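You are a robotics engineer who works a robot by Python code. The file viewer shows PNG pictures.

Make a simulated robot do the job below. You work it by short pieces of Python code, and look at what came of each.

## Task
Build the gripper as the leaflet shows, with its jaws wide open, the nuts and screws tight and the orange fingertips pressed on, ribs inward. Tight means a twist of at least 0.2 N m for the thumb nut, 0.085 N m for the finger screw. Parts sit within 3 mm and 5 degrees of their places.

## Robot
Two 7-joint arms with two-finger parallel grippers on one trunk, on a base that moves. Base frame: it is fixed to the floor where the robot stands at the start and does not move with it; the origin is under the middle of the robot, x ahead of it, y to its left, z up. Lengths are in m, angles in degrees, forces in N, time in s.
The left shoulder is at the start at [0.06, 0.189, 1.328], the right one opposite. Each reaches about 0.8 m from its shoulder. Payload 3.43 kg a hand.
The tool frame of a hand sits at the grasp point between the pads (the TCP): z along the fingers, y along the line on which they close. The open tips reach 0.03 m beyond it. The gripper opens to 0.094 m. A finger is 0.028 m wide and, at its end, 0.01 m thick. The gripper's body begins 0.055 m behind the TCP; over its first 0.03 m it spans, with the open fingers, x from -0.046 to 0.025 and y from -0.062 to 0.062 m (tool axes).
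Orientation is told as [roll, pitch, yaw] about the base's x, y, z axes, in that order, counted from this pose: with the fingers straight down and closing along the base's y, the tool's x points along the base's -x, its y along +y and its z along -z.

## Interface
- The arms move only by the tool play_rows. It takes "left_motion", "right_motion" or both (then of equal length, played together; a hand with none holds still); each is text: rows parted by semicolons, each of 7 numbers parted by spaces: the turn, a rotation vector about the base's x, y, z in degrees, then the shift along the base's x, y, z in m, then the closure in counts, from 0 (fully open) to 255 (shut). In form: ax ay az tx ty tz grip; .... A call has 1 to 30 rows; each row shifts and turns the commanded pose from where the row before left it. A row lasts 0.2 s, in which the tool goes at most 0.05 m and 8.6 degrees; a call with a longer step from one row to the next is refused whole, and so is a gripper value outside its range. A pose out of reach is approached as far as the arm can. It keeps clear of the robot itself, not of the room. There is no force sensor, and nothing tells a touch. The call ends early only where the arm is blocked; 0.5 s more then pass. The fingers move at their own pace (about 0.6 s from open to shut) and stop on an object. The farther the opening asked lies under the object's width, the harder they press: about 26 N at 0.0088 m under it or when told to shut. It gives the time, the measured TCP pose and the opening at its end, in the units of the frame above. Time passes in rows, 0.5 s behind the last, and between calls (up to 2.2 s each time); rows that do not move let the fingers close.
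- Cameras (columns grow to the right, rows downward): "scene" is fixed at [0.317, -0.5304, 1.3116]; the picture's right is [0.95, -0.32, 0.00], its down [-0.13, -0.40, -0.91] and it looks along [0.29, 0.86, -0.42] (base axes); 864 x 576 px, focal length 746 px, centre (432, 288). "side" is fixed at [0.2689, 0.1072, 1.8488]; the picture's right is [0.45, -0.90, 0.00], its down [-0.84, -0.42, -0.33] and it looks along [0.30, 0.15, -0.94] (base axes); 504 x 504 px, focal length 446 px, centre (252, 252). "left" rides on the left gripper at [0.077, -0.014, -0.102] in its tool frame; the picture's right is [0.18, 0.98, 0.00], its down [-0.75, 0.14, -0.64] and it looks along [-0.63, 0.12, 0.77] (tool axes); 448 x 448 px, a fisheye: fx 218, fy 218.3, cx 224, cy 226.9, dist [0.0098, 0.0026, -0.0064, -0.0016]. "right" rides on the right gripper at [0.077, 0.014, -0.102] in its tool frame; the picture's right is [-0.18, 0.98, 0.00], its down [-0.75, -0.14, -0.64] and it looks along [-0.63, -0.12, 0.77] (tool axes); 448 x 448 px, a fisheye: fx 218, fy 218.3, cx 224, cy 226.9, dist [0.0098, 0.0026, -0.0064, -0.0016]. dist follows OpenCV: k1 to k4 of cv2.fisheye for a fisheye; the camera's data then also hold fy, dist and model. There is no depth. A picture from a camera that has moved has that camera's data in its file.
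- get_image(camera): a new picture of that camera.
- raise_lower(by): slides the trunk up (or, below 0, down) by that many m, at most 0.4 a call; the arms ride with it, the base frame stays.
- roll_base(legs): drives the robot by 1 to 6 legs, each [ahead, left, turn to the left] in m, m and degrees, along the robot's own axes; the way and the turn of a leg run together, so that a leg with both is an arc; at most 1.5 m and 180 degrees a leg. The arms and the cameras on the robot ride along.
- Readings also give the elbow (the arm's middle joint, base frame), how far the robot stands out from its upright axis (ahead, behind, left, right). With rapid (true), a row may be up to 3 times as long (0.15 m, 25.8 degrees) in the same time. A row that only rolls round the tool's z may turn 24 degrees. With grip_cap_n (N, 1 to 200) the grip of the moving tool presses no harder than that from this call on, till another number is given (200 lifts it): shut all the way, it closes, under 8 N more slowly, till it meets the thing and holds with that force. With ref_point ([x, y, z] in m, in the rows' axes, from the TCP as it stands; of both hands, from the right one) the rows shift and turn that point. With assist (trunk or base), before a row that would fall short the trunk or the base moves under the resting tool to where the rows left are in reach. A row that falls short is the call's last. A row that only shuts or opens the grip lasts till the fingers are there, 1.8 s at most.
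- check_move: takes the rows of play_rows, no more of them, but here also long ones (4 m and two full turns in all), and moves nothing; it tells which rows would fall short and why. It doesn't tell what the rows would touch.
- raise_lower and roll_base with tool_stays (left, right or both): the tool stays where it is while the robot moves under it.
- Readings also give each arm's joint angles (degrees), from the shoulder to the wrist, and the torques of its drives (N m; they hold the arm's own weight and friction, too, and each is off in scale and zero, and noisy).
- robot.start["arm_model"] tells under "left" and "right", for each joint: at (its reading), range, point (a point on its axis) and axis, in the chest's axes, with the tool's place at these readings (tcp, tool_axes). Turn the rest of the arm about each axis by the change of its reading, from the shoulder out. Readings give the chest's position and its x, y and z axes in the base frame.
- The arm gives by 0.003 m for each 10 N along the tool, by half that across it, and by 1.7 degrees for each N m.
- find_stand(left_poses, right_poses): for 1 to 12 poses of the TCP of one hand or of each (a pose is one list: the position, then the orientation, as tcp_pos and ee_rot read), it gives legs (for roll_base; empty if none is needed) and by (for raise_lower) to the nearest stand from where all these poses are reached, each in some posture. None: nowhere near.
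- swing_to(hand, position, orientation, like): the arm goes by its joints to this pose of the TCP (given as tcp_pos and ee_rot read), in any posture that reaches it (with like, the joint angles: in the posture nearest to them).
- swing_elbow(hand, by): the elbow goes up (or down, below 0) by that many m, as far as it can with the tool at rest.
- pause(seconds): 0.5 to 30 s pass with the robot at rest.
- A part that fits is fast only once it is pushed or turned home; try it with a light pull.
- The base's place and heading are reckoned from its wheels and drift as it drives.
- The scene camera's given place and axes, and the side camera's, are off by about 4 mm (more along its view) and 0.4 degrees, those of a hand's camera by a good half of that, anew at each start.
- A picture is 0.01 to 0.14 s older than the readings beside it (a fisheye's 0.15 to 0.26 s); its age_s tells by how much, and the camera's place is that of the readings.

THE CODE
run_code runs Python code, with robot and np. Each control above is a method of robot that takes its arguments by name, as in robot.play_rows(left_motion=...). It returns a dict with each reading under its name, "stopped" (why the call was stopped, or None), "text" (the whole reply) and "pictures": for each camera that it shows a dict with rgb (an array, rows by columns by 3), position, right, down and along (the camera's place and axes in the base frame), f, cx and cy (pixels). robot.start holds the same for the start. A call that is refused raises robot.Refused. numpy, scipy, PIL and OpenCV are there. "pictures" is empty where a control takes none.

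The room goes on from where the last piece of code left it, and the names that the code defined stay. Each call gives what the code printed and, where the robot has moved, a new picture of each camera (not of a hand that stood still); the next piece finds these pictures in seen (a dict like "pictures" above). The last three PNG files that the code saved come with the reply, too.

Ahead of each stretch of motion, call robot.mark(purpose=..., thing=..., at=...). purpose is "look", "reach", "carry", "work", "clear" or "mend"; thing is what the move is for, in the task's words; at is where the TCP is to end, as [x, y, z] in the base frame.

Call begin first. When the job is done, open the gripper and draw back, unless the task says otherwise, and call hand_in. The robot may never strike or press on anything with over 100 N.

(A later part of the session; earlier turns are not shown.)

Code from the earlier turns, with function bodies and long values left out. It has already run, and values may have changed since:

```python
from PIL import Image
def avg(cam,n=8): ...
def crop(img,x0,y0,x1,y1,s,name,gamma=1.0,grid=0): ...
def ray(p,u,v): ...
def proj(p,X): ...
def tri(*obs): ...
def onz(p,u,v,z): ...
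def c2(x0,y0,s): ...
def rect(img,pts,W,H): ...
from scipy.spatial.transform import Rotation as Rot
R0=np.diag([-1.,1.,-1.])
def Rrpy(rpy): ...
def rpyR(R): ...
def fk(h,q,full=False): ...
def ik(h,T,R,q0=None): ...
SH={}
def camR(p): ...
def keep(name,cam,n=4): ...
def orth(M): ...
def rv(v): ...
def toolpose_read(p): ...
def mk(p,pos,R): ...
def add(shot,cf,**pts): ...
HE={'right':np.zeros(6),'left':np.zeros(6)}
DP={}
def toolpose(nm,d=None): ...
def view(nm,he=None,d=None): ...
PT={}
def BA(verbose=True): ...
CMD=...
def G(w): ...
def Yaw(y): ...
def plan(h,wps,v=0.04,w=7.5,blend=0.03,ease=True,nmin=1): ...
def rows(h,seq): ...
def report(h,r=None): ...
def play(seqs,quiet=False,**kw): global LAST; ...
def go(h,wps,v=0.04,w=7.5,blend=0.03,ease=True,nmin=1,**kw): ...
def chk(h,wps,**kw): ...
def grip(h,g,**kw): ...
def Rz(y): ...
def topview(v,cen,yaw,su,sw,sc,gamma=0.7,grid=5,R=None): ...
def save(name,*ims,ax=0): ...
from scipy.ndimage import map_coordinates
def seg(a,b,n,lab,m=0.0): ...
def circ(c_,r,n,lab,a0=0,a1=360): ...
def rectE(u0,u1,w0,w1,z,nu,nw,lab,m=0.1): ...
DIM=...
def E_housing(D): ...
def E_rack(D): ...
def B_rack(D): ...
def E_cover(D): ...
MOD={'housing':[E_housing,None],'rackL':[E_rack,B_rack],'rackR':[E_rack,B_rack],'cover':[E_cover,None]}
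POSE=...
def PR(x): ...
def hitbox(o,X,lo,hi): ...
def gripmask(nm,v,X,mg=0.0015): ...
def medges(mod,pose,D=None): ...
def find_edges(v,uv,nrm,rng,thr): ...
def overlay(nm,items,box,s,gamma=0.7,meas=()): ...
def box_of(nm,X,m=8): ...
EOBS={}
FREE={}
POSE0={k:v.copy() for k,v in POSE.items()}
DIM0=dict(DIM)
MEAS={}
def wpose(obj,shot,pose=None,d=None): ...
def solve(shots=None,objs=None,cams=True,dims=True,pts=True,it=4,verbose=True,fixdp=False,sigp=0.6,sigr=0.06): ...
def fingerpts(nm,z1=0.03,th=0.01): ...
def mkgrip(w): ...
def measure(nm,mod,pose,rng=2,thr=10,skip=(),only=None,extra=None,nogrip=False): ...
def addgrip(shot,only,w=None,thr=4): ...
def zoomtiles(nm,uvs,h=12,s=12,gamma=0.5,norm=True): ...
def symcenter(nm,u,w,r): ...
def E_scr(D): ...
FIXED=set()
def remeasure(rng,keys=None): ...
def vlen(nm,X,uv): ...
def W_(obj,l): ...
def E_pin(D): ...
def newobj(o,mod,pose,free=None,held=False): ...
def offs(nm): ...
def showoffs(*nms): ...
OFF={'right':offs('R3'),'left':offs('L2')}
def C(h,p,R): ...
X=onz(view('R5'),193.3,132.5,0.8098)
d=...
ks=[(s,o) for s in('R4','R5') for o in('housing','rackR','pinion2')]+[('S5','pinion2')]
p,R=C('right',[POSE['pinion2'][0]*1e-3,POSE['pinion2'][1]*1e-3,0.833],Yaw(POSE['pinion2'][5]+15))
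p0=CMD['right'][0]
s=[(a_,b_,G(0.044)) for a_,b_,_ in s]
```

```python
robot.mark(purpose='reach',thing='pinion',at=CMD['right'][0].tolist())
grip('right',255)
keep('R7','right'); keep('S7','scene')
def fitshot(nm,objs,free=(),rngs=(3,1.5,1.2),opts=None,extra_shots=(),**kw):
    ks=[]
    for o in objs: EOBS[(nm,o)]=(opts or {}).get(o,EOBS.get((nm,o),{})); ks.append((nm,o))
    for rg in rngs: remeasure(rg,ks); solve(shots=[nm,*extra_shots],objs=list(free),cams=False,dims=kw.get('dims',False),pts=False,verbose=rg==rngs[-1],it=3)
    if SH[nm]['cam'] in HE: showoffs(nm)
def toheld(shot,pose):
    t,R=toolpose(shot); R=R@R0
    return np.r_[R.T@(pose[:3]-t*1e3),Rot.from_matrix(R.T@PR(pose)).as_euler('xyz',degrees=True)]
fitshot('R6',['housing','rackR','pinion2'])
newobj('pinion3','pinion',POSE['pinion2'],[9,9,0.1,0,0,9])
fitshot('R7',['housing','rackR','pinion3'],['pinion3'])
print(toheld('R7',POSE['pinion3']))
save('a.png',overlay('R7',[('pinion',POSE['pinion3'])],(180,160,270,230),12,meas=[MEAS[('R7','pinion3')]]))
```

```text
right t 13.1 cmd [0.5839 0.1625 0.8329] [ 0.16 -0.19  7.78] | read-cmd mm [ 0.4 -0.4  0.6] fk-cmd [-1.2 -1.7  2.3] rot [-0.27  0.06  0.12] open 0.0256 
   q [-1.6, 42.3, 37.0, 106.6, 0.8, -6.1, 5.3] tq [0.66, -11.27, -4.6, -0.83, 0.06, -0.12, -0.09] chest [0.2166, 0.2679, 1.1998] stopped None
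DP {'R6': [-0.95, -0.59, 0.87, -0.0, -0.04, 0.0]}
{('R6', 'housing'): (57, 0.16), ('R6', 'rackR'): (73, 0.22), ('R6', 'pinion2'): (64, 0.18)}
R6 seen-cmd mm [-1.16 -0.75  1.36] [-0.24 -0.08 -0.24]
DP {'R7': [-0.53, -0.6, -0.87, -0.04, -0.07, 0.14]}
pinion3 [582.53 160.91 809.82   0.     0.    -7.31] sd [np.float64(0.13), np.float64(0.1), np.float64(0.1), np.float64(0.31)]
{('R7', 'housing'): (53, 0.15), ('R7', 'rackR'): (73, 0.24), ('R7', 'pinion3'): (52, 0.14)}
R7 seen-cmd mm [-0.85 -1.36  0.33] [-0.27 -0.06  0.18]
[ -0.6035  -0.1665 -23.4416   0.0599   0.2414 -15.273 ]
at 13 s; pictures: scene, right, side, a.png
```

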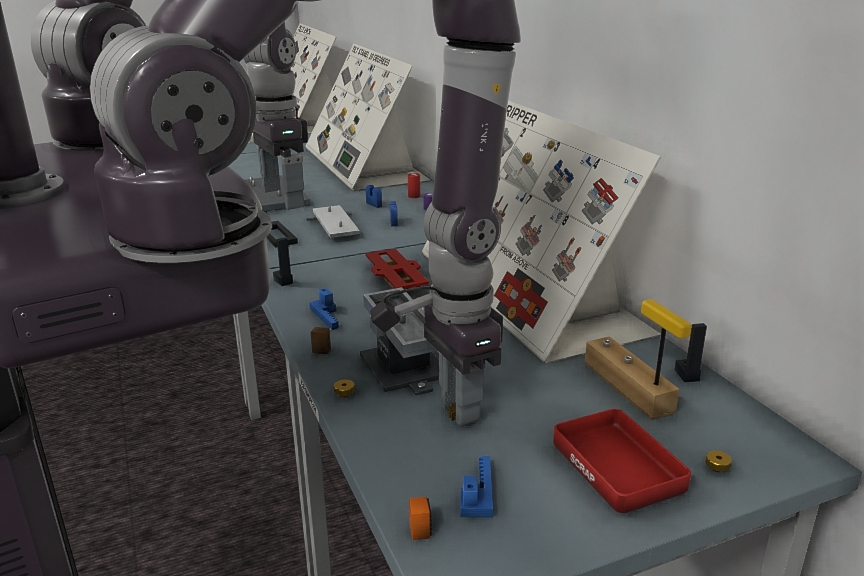

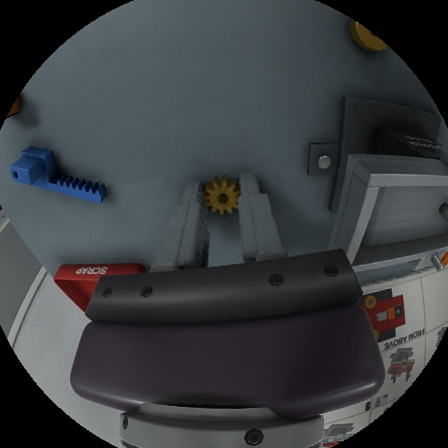

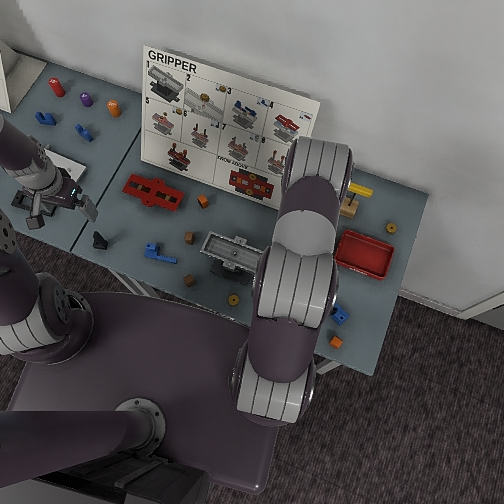

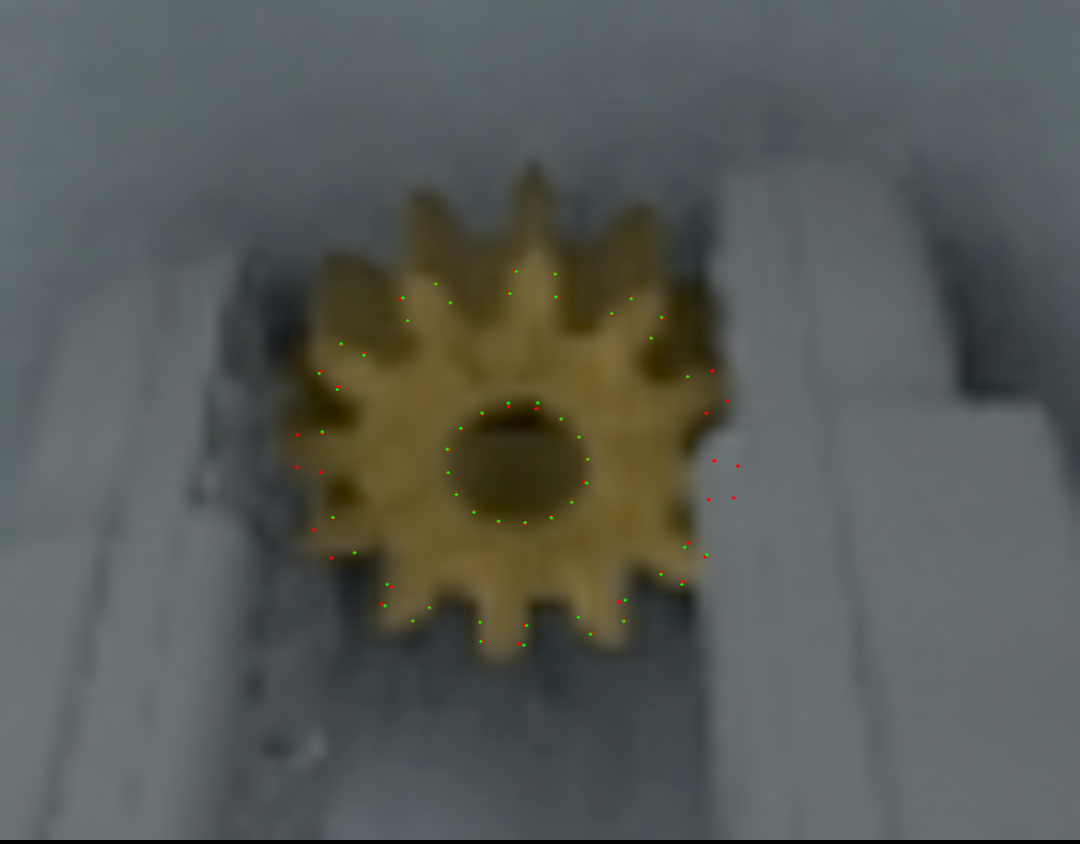

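```python
newobj('pinionH','pinion',toheld('R7',POSE['pinion3']),[3,3,0.2,0.01,0.01,9],held=True)
ks=[k for k in EOBS if k not in FIXED]
remeasure(1.2); solve()
hb=DIM['rk_h']-DIM['rk_top']
ims=[topview(s,W_('rackR',[0,0,hb]),POSE['rackR'][5],(-26,-4),(-78,14),15,grid=5) for s in('R3','R6')]
save('a.png',*ims)
for s,o in(('R3','rackR'),('R6','rackR'),('R7','rackR'),('R2','rackL'),('L2','rackL')):
    v=view(s); ws=np.arange(-69,-31.3,0.1); out=[]
    for u in(-13.2,-12.2):
        X=np.array([W_(o,[u,w,hb]) for w in ws]); uv=proj(v,X); g=map_coordinates(v['f32'][...,2],[uv[:,1],uv[:,0]],order=3); g=g-np.polyval(np.polyfit(ws,g,1),ws)
        ph=np.angle((g*np.exp(2j*np.pi*(ws+50)/(2*np.pi))).sum()); out.append(round(-50+ph,2))
    print(s,'tooth centre near -50:',out)
```

```text
HE {'right': array([ 2.74,  1.94, -0.94,  0.19, -0.14, -0.  ]), 'left': array([-0.95,  1.36,  1.35, -0.02, -0.17, -0.18])} sd [np.float64(0.26), np.float64(0.16), np.float64(0.37), np.float64(0.05), np.float64(0.07), np.float64(0.06), np.float64(0.29), np.float64(0.19), np.float64(0.38), np.float64(0.06), np.float64(0.09), np.float64(0.06)] 
FX {'scene': array([ 1.  ,  3.09, -1.43,  0.09,  0.46, -0.33]), 'side': array([-2.53, -5.69,  3.59,  0.07,  0.17,  0.04])}
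DP {'L1': [0.03, 0.52, 0.18, 0.03, 0.0, 0.0], 'L2': [0.35, -0.43, -0.35, -0.02, 0.01, 0.04], 'R1': [0.19, 1.06, -0.06, -0.02, 0.01, -0.01], 'R2': [-0.11, -0.51, 0.18, 0.03, 0.0, -0.03], 'R3': [-0.18, -0.32, -1.49, -0.02, 0.01, -0.06], 'R4': [-0.63, 0.85, 0.33, -0.02, -0.02, -0.0], 'R5': [-1.69, -1.01, -0.71, -0.01, 0.0, 0.02], 'R6': [-0.03, -0.3, 0.93, 0.01, 0.01, -0.04], 'R7': [0.42, -0.27, -0.81, -0.02, -0.04, 0.11]}
bscr [0. 0. 0. 0. 0. 0.] sd []
cover [622.5  568.68 820.02   0.     0.     4.4 ] sd [np.float64(0.46), np.float64(0.35), np.float64(0.47), np.float64(0.1)]
grip45.5 [0. 0. 0. 0. 0. 0.] sd []
grip94.0 [0. 0. 0. 0. 0. 0.] sd []
housing [552.85 292.81 876.67   0.     0.     4.24] sd [np.float64(0.24), np.float64(0.22), np.float64(0.32), np.float64(0.06)]
pinion [633.36 171.17 809.85   0.     0.    15.42] sd [np.float64(0.25), np.float64(0.25), np.float64(0.37), np.float64(0.34)]
pinion2 [582.97 161.94 809.81   0.     0.    -7.3 ] sd [np.float64(0.22), np.float64(0.24), np.float64(0.25), np.float64(0.15)]
pinion3 [583.44 161.23 809.82   0.     0.    -7.28] sd [np.float64(0.29), np.float64(0.25), np.float64(0.1), np.float64(0.32)]
rackL [489.18 498.83 828.91   0.     0.    13.47] sd [np.float64(0.39), np.float64(0.33), np.float64(0.41), np.float64(0.17)]
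rackR [534.77   7.64 828.45   0.     0.   159.19] sd [np.float64(0.29), np.float64(0.36), np.float64(0.31), np.float64(0.12)]
{'L': 75.83, 'W': 27.93, 'Li': 70.14, 'Wi': 22.44, 'bl': 14.05, 'bw': 40.05, 'rk_end': 10.25, 'rk_tip': -71.74, 'rk_head': -19.99, 'rk_back': -22.22, 'rk_side': 9.59, 'rk_root': -14.57, 'rk_h': 10.22, 'rk_top': 28.78, 'po_w1': 6.27, 'po_w0': -16.61, 'po_u': 6.87, 'rk_hole': 2.58, 'cL': 75.72, 'cW': 28.57, 's_u': 7.29, 's0': 8.87, 's1': 67.31, 'c_hu': 29.73, 'c_hr': 2.97, 'pin_b': 4.08, 'g_pad': 0.83, 'g_th': 10.66, 'g_z': 30.0, 'g_x': 14.0, 'g_r': 0.51, 'b_x': 24.23, 'b_z': 64.19, 'b_a': 21.53, 'b_b': 39.26, 'pin_w0': 1.46, 'pin_w1': 0.96}
{('R1', 'housing'): (192, 0.24), ('R2', 'housing'): (192, 0.2), ('R3', 'housing'): (98, 0.16), ('S0', 'housing'): (191, 0.13), ('D0', 'housing'): (192, 0.15), ('L1', 'housing'): (145, 0.24), ('R1', 'rackL'): (73, 0.2), ('R1', 'cover'): (148, 0.26), ('R2', 'rackL'): (67, 0.26), ('R2', 'cover'): (115, 0.26), ('L1', 'rackL'): (73, 0.22), ('L1', 'cover'): (88, 0.37), ('L2', 'rackL'): (70, 0.16), ('L2', 'cover'): (43, 0.16), ('S0', 'rackL'): (72, 0.18), ('S0', 'cover'): (144, 0.34), ('D0', 'rackL'): (72, 0.23), ('D0', 'cover'): (156, 0.22), ('R1', 'rackR'): (73, 0.16), ('R2', 'rackR'): (71, 0.16), ('R3', 'rackR'): (74, 0.15), ('S0', 'rackR'): (79, 0.28), ('D0', 'rackR'): (84, 0.18), ('R3', 'bscr'): (8, 0.18), ('L1', 'bscr'): (8, 0.49), ('R1', 'grip94.0'): (32, 0.26), ('R2', 'grip94.0'): (34, 0.2), ('L1', 'grip94.0'): (32, 0.37), ('L2', 'grip94.0'): (33, 0.23), ('R3', 'grip45.5'): (28, 0.41), ('S3', 'grip45.5'): (28, 0.21), ('R3', 'pinion'): (64, 0.19), ('S0', 'pinion'): (16, 0.17), ('R4', 'housing'): (48, 0.24), ('R4', 'rackR'): (41, 0.16), ('R5', 'housing'): (48, 0.22), ('R5', 'rackR'): (41, 0.11), ('R4', 'pinion2'):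 (64, 0.21), ('R5', 'pinion2'): (64, 0.14), ('S5', 'pinion2'): (16, 0.27), ('R6', 'housing'): (57, 0.14), ('R6', 'rackR'): (73, 0.21), ('R6', 'pinion2'): (64, 0.18), ('R7', 'housing'): (54, 0.12), ('R7', 'rackR'): (73, 0.21), ('R7', 'pinion3'): (52, 0.14)}
R3 tooth centre near -50: [np.float64(-49.88), np.float64(-49.93)]
R6 tooth centre near -50: [np.float64(-50.09), np.float64(-50.1)]
R7 tooth centre near -50: [np.float64(-49.96), np.float64(-50.02)]
R2 tooth centre near -50: [np.float64(-50.16), np.float64(-50.12)]
L2 tooth centre near -50: [np.float64(-49.97), np.float64(-50.07)]
at 13 s; pictures: a.png
```

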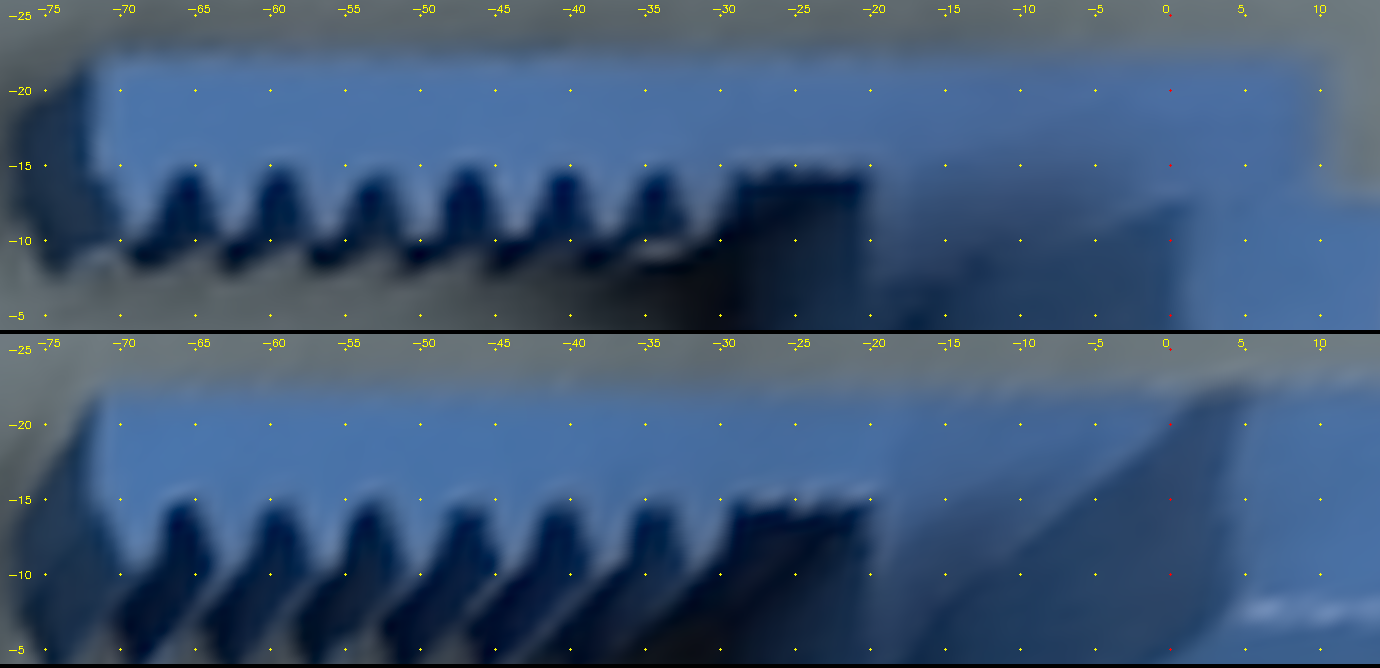

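```python
POSE['pinionH']=toheld('R7',POSE['pinion3']); POSE0['pinionH']=POSE['pinionH'].copy(); print(POSE['pinionH'])
def H_(u,w,z=0,yaw=0):
    """pose (mm,deg) in the housing's frame -> base frame"""
    return np.r_[W_('housing',[u,w,z])*1e3,0,0,POSE['housing'][5]+yaw]
def toolfor(obj,pose):
    """tool pose that puts held obj at pose"""
    Ru=PR(pose)@PR(POSE[obj]).T
    return (pose[:3]-Ru@POSE[obj][:3])*1e-3, Ru@R0
def inH(pose):
    Rh=PR(POSE['housing']); return np.r_[Rh.T@(pose[:3]-POSE['housing'][:3]),Rot.from_matrix(Rh.T@PR(pose)).as_euler('xyz',degrees=True)]
OFF['right']=(np.array([-0.0005,-0.001,0.0003]),np.eye(3))
p,R=C('right',*toolfor('pinionH',H_(0,0,15,-20))); print(p,rpyR(R))
p0=CMD['right'][0]
robot.mark(purpose='carry',thing='pinion',at=(p-[0,0,0.015]).tolist())
go('right',[([p0[0],p0[1],0.945],),([p[0],p[1],0.945],R),(p,R)],v=0.035)
keep('R8','right'); keep('S8','scene')
fitshot('R8',['housing','pinionH'],['pinionH'])
print('pinion in housing',inH(wpose('pinionH','R8')))
save('a.png',overlay('R8',[('pinion',wpose('pinionH','R8')),('housing',POSE['housing'])],(110,120,340,260),6))
crop(SH['S8']['rgb'],355,250,455,360,9,'b.png',0.7,10)
```

```text
[ -0.6362  -0.1751 -23.5005   0.0472   0.2146 -15.2134]
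[0.5539 0.294  0.9149] [-0.1019 -0.1947 -0.5471]
right t 15.5 cmd [0.5539 0.294  0.9149] [-0.1  -0.19 -0.55] | read-cmd mm [-0.7 -0.3  0.3] fk-cmd [-2.  -1.7  2. ] rot [-0.1  -0.    0.15] open 0.0258 
   q [-27.6, 30.6, 29.9, 111.4, -2.6, 7.9, 42.8] tq [0.85, -11.27, -5.61, -2.16, -0.09, -0.18, -0.06] chest [0.2163, 0.2683, 1.1998] stopped None
DP {'R8': [0.25, 0.09, 0.81, -0.02, 0.01, 0.04]}
pinionH [ -0.6   -0.16 -23.51   0.05   0.21 -15.21] sd [np.float64(0.15), np.float64(0.07), np.float64(0.2), np.float64(0.01), np.float64(0.01), np.float64(0.32)]
{('R8', 'housing'): (144, 0.18), ('R8', 'pinionH'): (53, 0.21)}
R8 seen-cmd mm [-0.97 -0.78  2.02] [-0.08 -0.12  0.2 ]
pinion in housing [ -0.3636   0.222   16.7096  -0.0444  -0.1361 -19.7944]
at 16 s; pictures: scene, right, side, a.png, b.png
```

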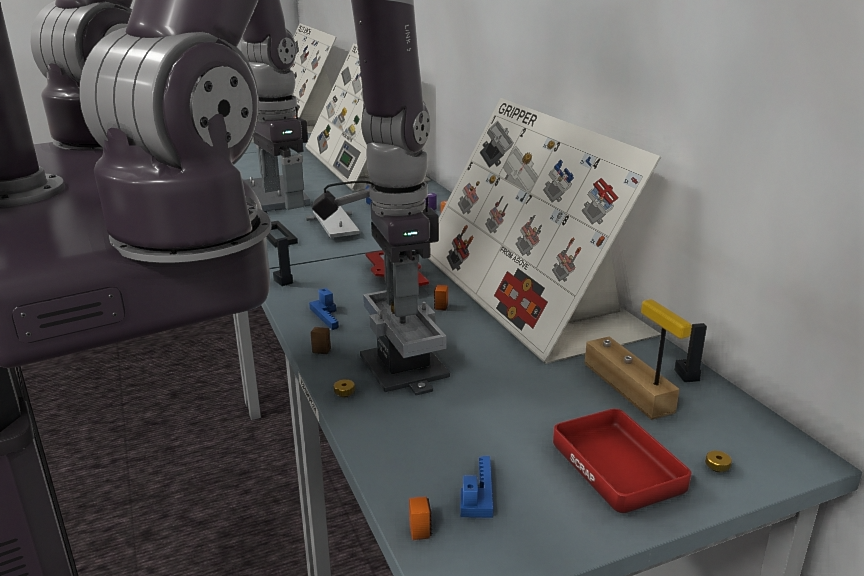

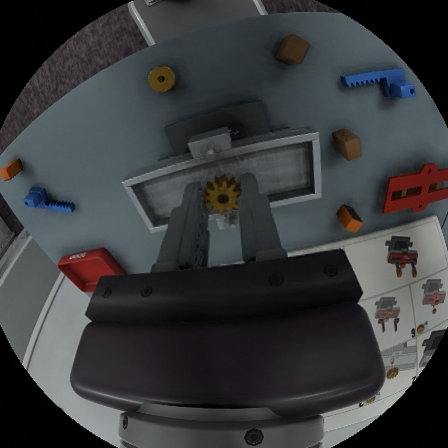

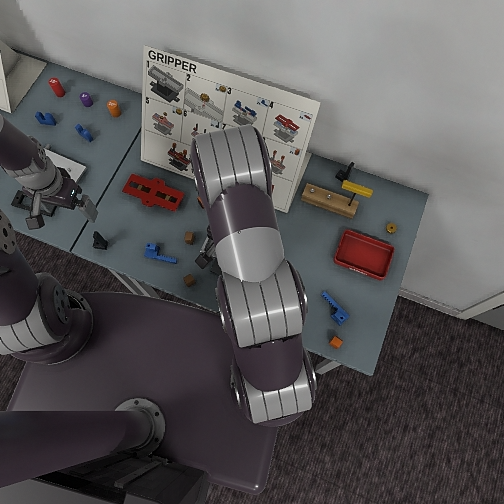

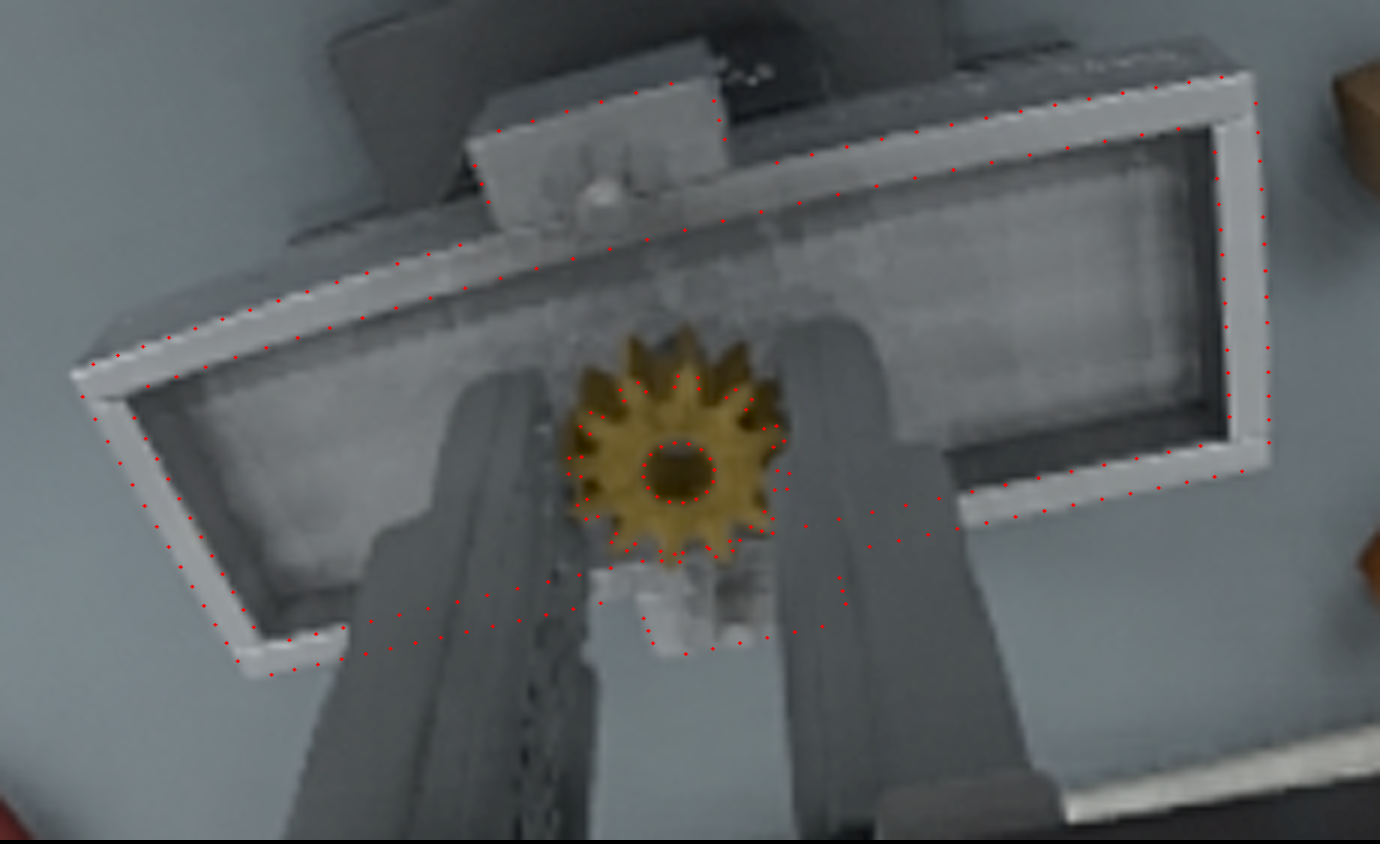

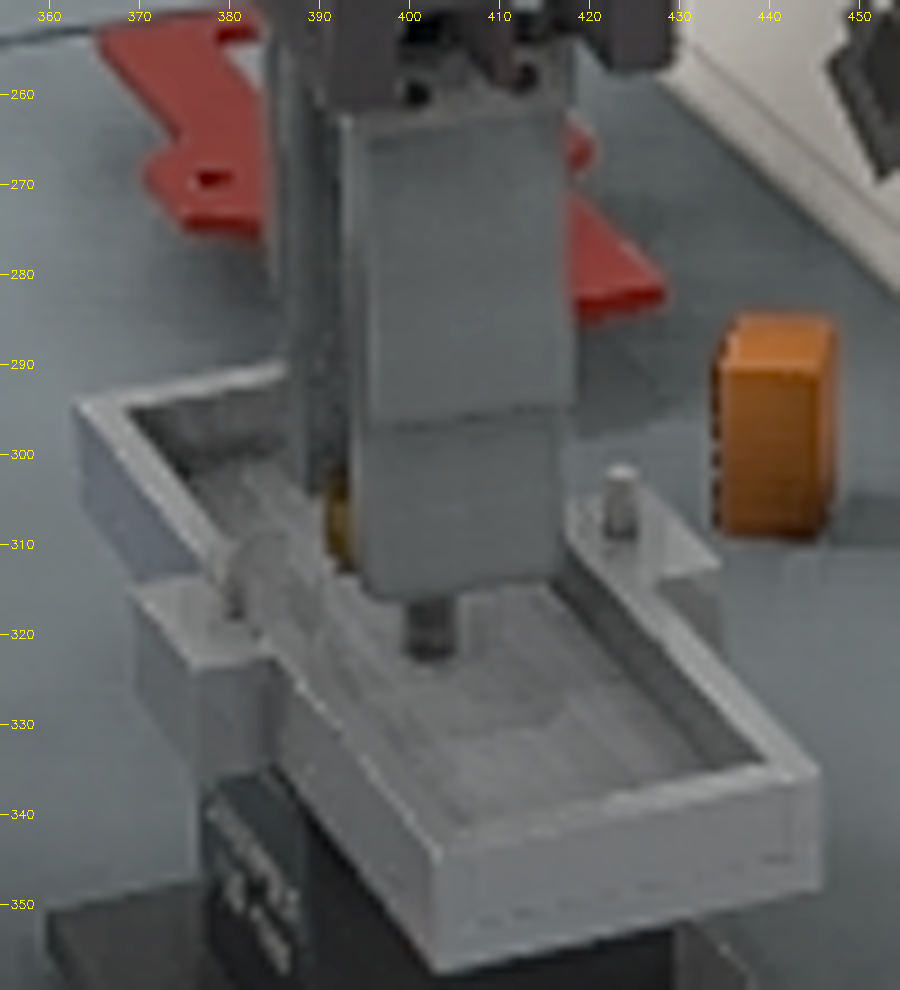

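```python
keep('R8b','right')
DP['R8b']=np.zeros(6); SH['R8b']['tp']=toolpose('R8')
fitshot('R8b',['housing','pinionH'],[],rngs=(1.5,1.2))
print('pinion in housing',inH(wpose('pinionH','R8b')))
def E_hin(D):
    E=rectE(-D['Wi'],D['Wi'],-D['Li'],D['Li'],-D['floor'],10,30,'fl')
    E+=[circ([0,0,D['ax_z']],D['ax_r'],12,'axt'),circ([0,0,-D['floor']],D['ax_r'],12,'axb')]
    for s in(-1,1): E+=[circ([s*30,0,D['st_z']],2.5,12,'stt'),circ([s*30,0,0],2.5,12,'stb')]
    return E
for k,v_ in dict(floor=10.6,ax_z=-0.5,ax_r=3.7,st_z=11.).items(): DIM[k]=DIM0[k]=v_
MOD['hin']=[E_hin,None]
save('a.png',overlay('R3',[('hin',POSE['housing'])],(300,50,440,160),9),overlay('R8b',[('hin',POSE['housing'])],(190,125,330,175),9))
save('b.png',overlay('S0',[('hin',POSE['housing'])],(360,285,450,345),14))
```

```text
DP {'R8b': [-0.01, 0.02, 0.04, -0.01, 0.01, 0.02]}
{('R8b', 'housing'): (144, 0.16), ('R8b', 'pinionH'): (53, 0.17)}
R8b seen-cmd mm [-0.98 -0.76  2.06] [-0.09 -0.11  0.22]
pinion in housing [ -0.3755   0.2414  16.7488  -0.0569  -0.1303 -19.773 ]
at 16 s; pictures: a.png, b.png
```

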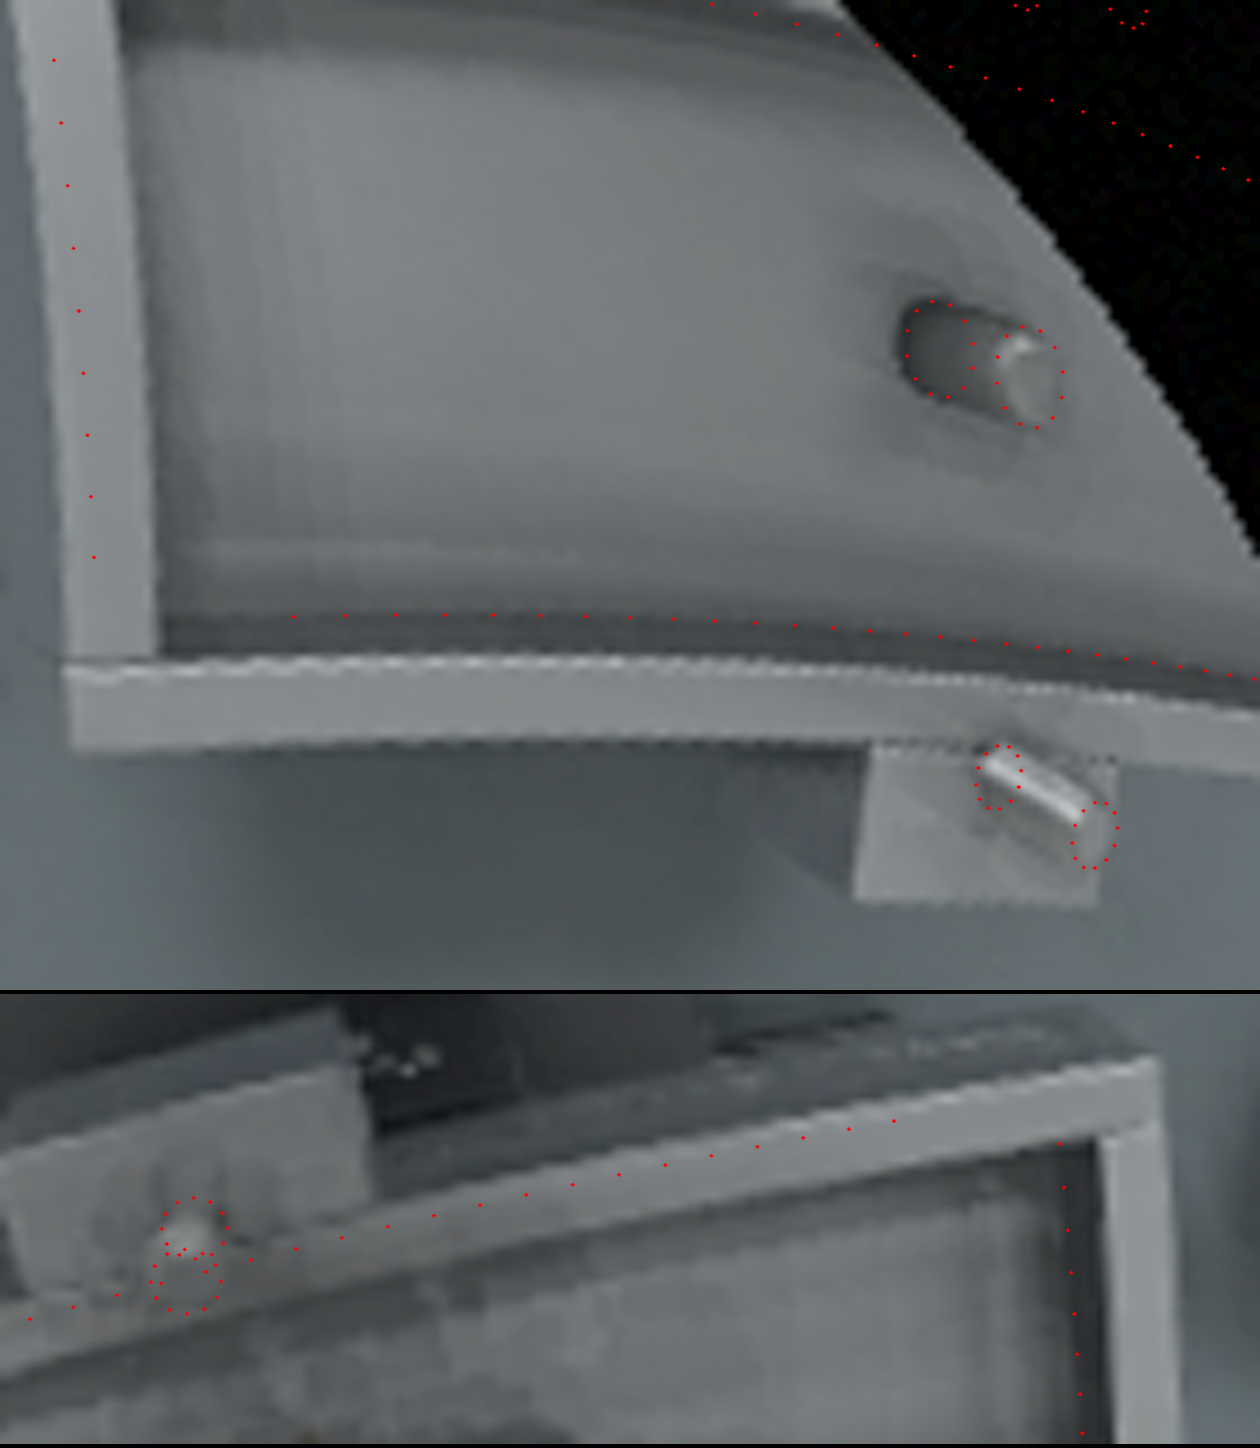

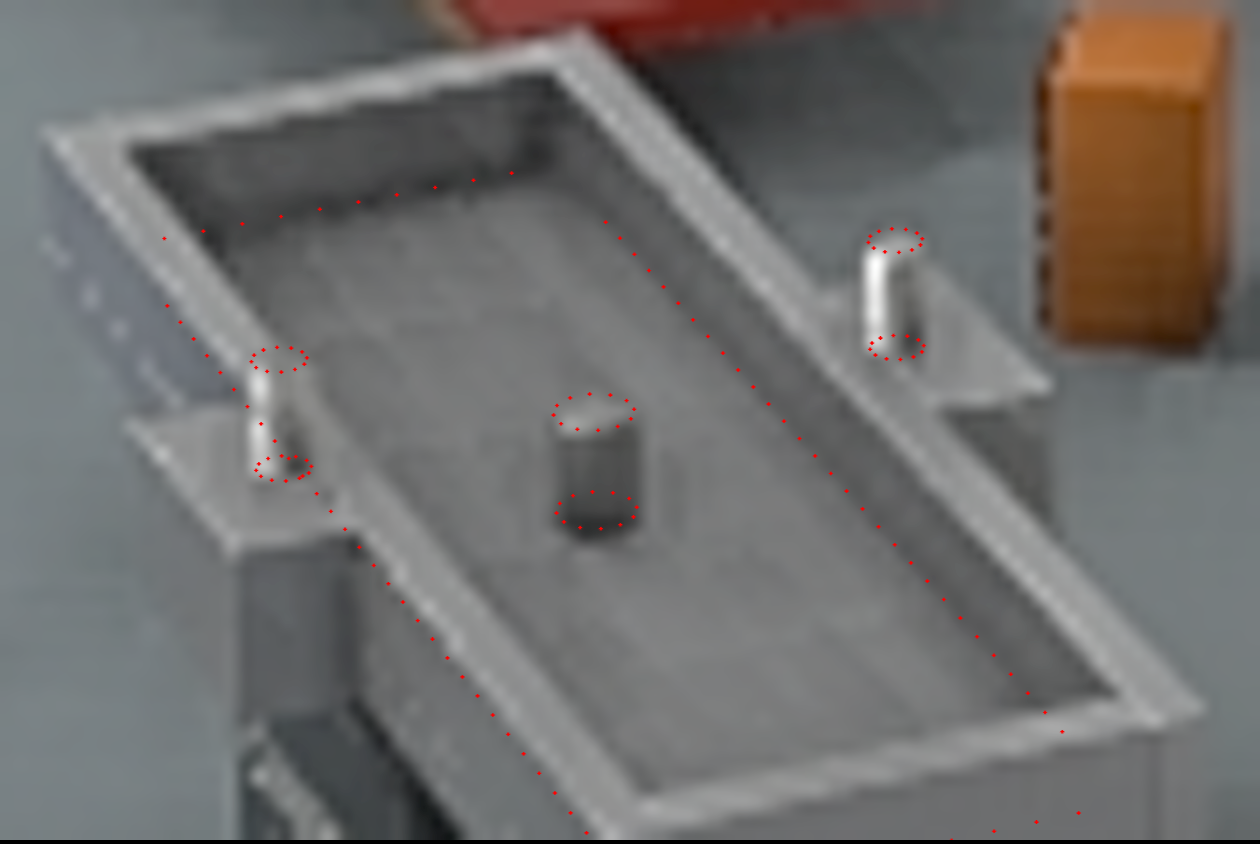

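```python
DIM['floor']=DIM0['floor']=11.
def cmdfor(shot,obj,pose):
    h=SH[shot]['cam']; OFF[h]=offs(shot); return C(h,*toolfor(obj,pose))
NS=[8]
def snap(h,scene=True):
    NS[0]+=1; nm=('R' if h=='right' else 'L')+str(NS[0]); keep(nm,h)
    if scene: keep('S%d'%NS[0],'scene'); SH['S%d'%NS[0]]['with']=nm
    return nm
p1,R=cmdfor('R8b','pinionH',H_(0,0,11.5,-20)); p2,_=cmdfor('R8b','pinionH',H_(0,0,6.5,-20))
go('right',[(p1,R),(p2,R)],v=0.003,blend=0.001)
n=snap('right'); fitshot(n,['housing','pinionH'],['pinionH']); print('pinion in housing',inH(wpose('pinionH',n)))
save('a.png',overlay(n,[('pinion',wpose('pinionH',n)),('housing',POSE['housing'])],(160,140,290,240),8))
```

```text
right t 17.0 cmd [0.5544 0.2938 0.9046] [-0.01 -0.08 -0.77] | read-cmd mm [-0.5 -0.6  1.3] fk-cmd [-0.6 -2.3  1.3] rot [-0.29 -0.11 -0.13] open 0.0258 
   q [-27.4, 32.4, 30.5, 110.0, -2.8, 7.1, 43.4] tq [1.22, -10.98, -6.1, -2.74, 0.04, -0.42, -0.09] chest [0.2168, 0.2677, 1.1991] stopped None
DP {'R9': [-0.54, 0.37, 0.21, -0.01, 0.0, 0.03]}
pinionH [ -0.58  -0.16 -23.5    0.05   0.21 -15.17] sd [np.float64(0.15), np.float64(0.07), np.float64(0.2), np.float64(0.01), np.float64(0.01), np.float64(0.31)]
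{('R9', 'housing'): (142, 0.17), ('R9', 'pinionH'): (52, 0.12)}
R9 seen-cmd mm [-0.51 -0.53  0.94] [-0.31 -0.15 -0.11]
pinion in housing [  0.5084   0.105    5.3969  -0.1959  -0.0961 -20.2944]
at 17 s; pictures: scene, right, side, a.png
```

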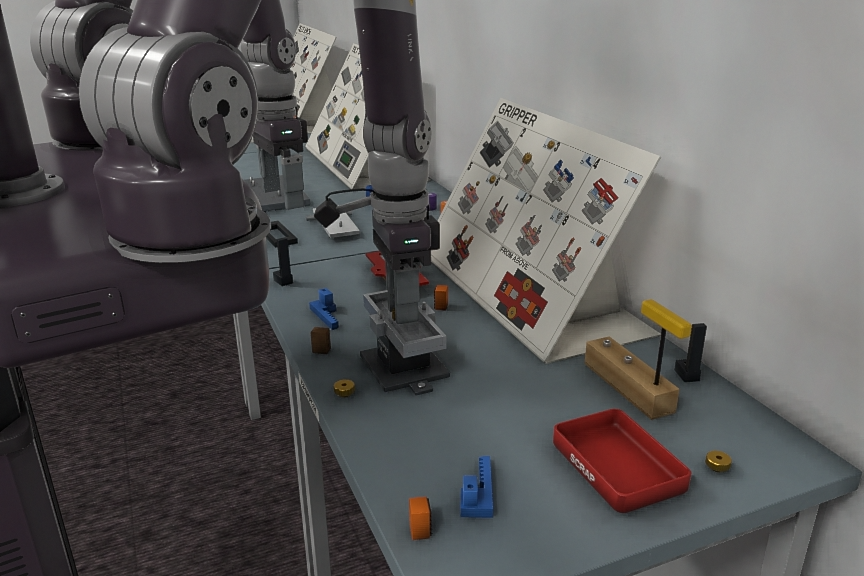

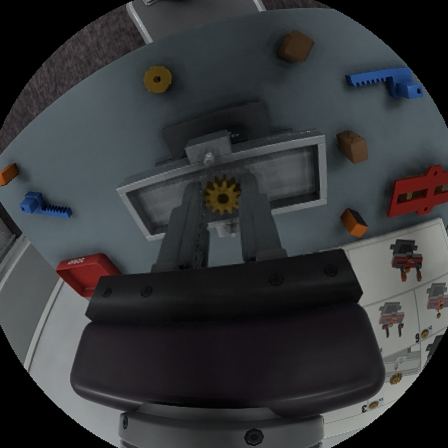

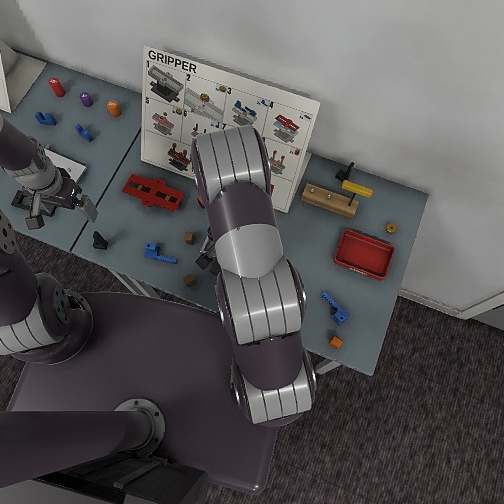

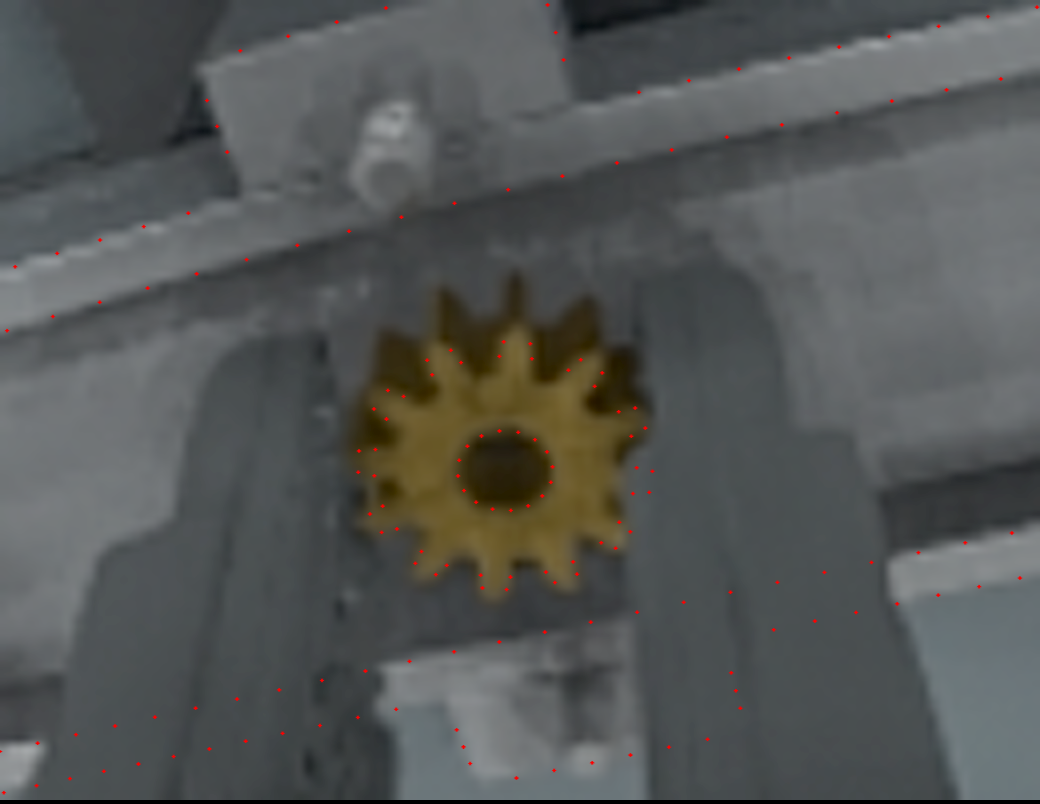

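```python
p,R=cmdfor(n,'pinionH',H_(0.3,0.1,-0.6,-20))
go('right',[(p,R)],v=0.003)
n=snap('right',False); fitshot(n,['housing','pinionH'],['pinionH']); print('pinion in housing',inH(wpose('pinionH',n)))
robot.mark(purpose='clear',thing='pinion',at=(p+[0,0,0.04]).tolist())
grip('right',G(0.039))
OFF['right']=(np.array([-0.0005,-0.001,0.0008]),np.eye(3)); OFF['left']=(np.array([0,0,0.0005]),np.eye(3))
def postc(o,z): X=W_(o,[0,(DIM['po_w0']+DIM['po_w1'])/2,0]); X[2]=z; return X
pR,RR=C('right',postc('rackR',0.844),Yaw(POSE['rackR'][5]-180)); pL,RL=C('left',postc('rackL',0.844),Yaw(POSE['rackL'][5]))
wR=[(p+[0,0,0.05],),([pR[0]+0.005,0.13,0.945],),(pR+[0,0,0.06],RR),(pR,RR)]
wL=[([pL[0],pL[1]+0.015,0.95],RL,G(0.039)),(pL+[0,0,0.05],),(pL,RL)]
chk('right',wR); chk('left',wL)
```

```text
right t 18.2 cmd [0.5542 0.2937 0.8986] [ 0.2  -0.04 -0.48] | read-cmd mm [1.5 0.1 1. ] fk-cmd [-0.5 -1.8  1.7] rot [-0.2   0.04  0.08] open 0.0258 
   q [-27.2, 33.8, 30.0, 110.0, 0.5, 6.1, 39.4] tq [1.43, -10.04, -5.19, -2.84, -0.05, -0.41, -0.08] chest [0.2169, 0.2678, 1.1992] stopped None
DP {'R10': [-0.84, -0.17, -0.66, 0.01, -0.0, -0.02]}
pinionH [ -0.44  -0.18 -23.49   0.05   0.21 -15.23] sd [np.float64(0.16), np.float64(0.07), np.float64(0.2), np.float64(0.01), np.float64(0.01), np.float64(0.31)]
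{('R10', 'housing'): (143, 0.18), ('R10', 'pinionH'): (51, 0.23)}
R10 seen-cmd mm [-0.29 -0.55  0.66] [-0.14  0.05  0.03]
pinion in housing [  0.5806   0.1066  -0.879    0.1069   0.2395 -19.9245]
right t 19.0 cmd [0.5542 0.2937 0.8986] [ 0.2  -0.04 -0.48] | read-cmd mm [0.3 0.2 0.8] fk-cmd [-0.2 -1.7  0.7] rot [-0.2   0.04  0.08] open 0.0398 
   q [-27.2, 34.0, 30.0, 109.8, 0.4, 6.2, 39.6] tq [1.13, -11.1, -5.32, -2.16, -0.02, -0.1, -0.05] chest [0.217, 0.2678, 1.1991] stopped None
12 every row is in reach
9 every row is in reach
at 19 s; pictures: scene, right, side
```

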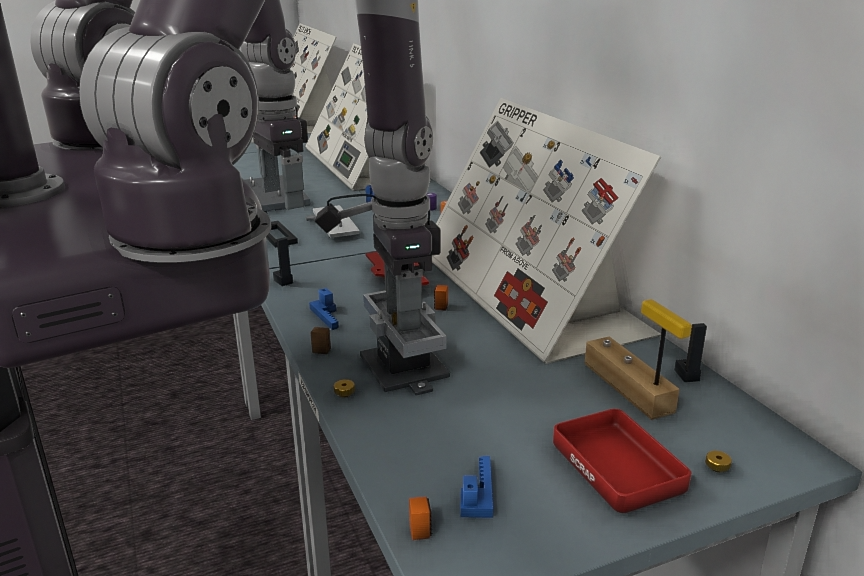

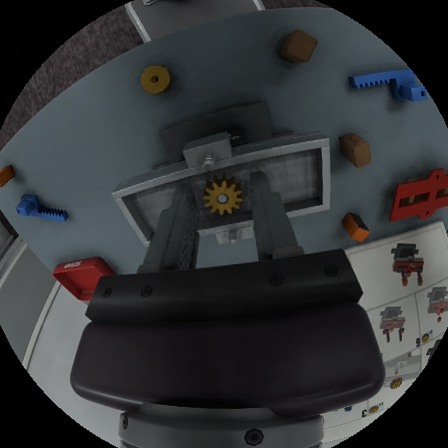

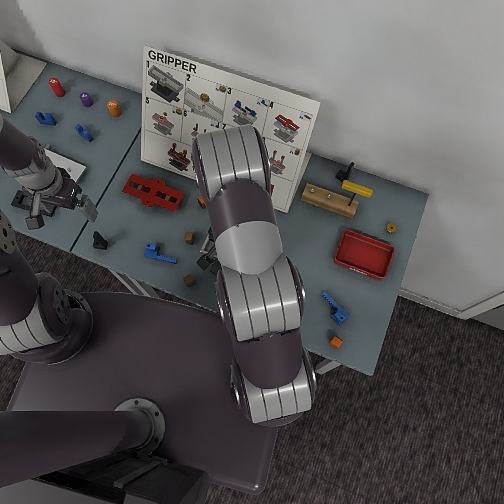

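```python
n=snap('right',False)
newobj('pinionS','pinion',H_(0,0,-1,-20),[2,2,0.5,0,0,9])
fitshot(n,['housing','pinionS'],['pinionS']); print('pinion in housing',inH(POSE['pinionS']))
robot.mark(purpose='reach',thing='racks',at=pL.tolist())
play({'right':plan('right',wR),'left':plan('left',wL,v=0.03)})
nR=snap('right'); nL=snap('left',False)
fitshot(nR,['housing','rackR']); fitshot(nL,['housing','rackL','cover'])
save('a.png',overlay(nR,[('rackR',POSE['rackR'])],(160,140,360,240),6),overlay(nL,[('rackL',POSE['rackL'])],(90,140,290,240),6))
```

```text
DP {'R11': [-0.06, -0.19, -0.7, 0.01, -0.01, 0.0]}
pinionS [553.19 293.04 875.83   0.     0.   -15.72] sd [np.float64(0.31), np.float64(0.11), np.float64(0.48), np.float64(0.27)]
{('R11', 'housing'): (142, 0.17), ('R11', 'pinionS'): (64, 0.24)}
R11 seen-cmd mm [ 0.26 -0.41 -0.3 ] [-0.19  0.08  0.  ]
pinion in housing [  0.3551   0.2063  -0.8422   0.       0.     -19.9561]
right t 22.2 cmd [0.5371 0.0135 0.8432] [  0.     0.   -20.81] | read-cmd mm [ 0.9 -1.7 -0.1] fk-cmd [-0.6 -3.3 -0. ] rot [ 0.06 -0.13 -0.09] open 0.0398 
   q [32.9, 37.5, 43.7, 110.8, -0.4, -12.1, 0.6] tq [1.11, -9.82, -4.03, -0.35, -0.04, -0.14, -0.06] chest [0.2173, 0.2661, 1.2042] stopped None
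left t 22.2 cmd [0.4904 0.4938 0.8435] [-0.    0.   13.48] | read-cmd mm [ 1.4 -1.9 -0.1] fk-cmd [ 0.6 -3.2 -0.9] rot [-0.19 -0.05 -0.18] open 0.0391 
   q [-5.8, 38.6, 42.1, 107.3, -1.6, -8.1, 8.4] tq [-0.58, -9.81, -5.59, 0.14, -0.18, 0.0, -0.09] chest [0.2173, 0.2661, 1.2042] stopped None
DP {'R12': [-1.07, -0.0, -0.68, 0.0, 0.0, -0.0]}
{('R12', 'rackR'): (44, 0.49)}
R12 seen-cmd mm [-0.43 -2.09 -0.73] [ 0.09 -0.11 -0.05]
DP {'L13': [0.1, 0.9, -0.61, 0.02, 0.02, 0.01]}
{('L13', 'housing'): (32, 0.28), ('L13', 'rackL'): (63, 0.35)}
L13 seen-cmd mm [ 0.49 -1.76 -1.28] [-0.13 -0.04 -0.15]
at 22 s; pictures: scene, right, left, side, a.png
```

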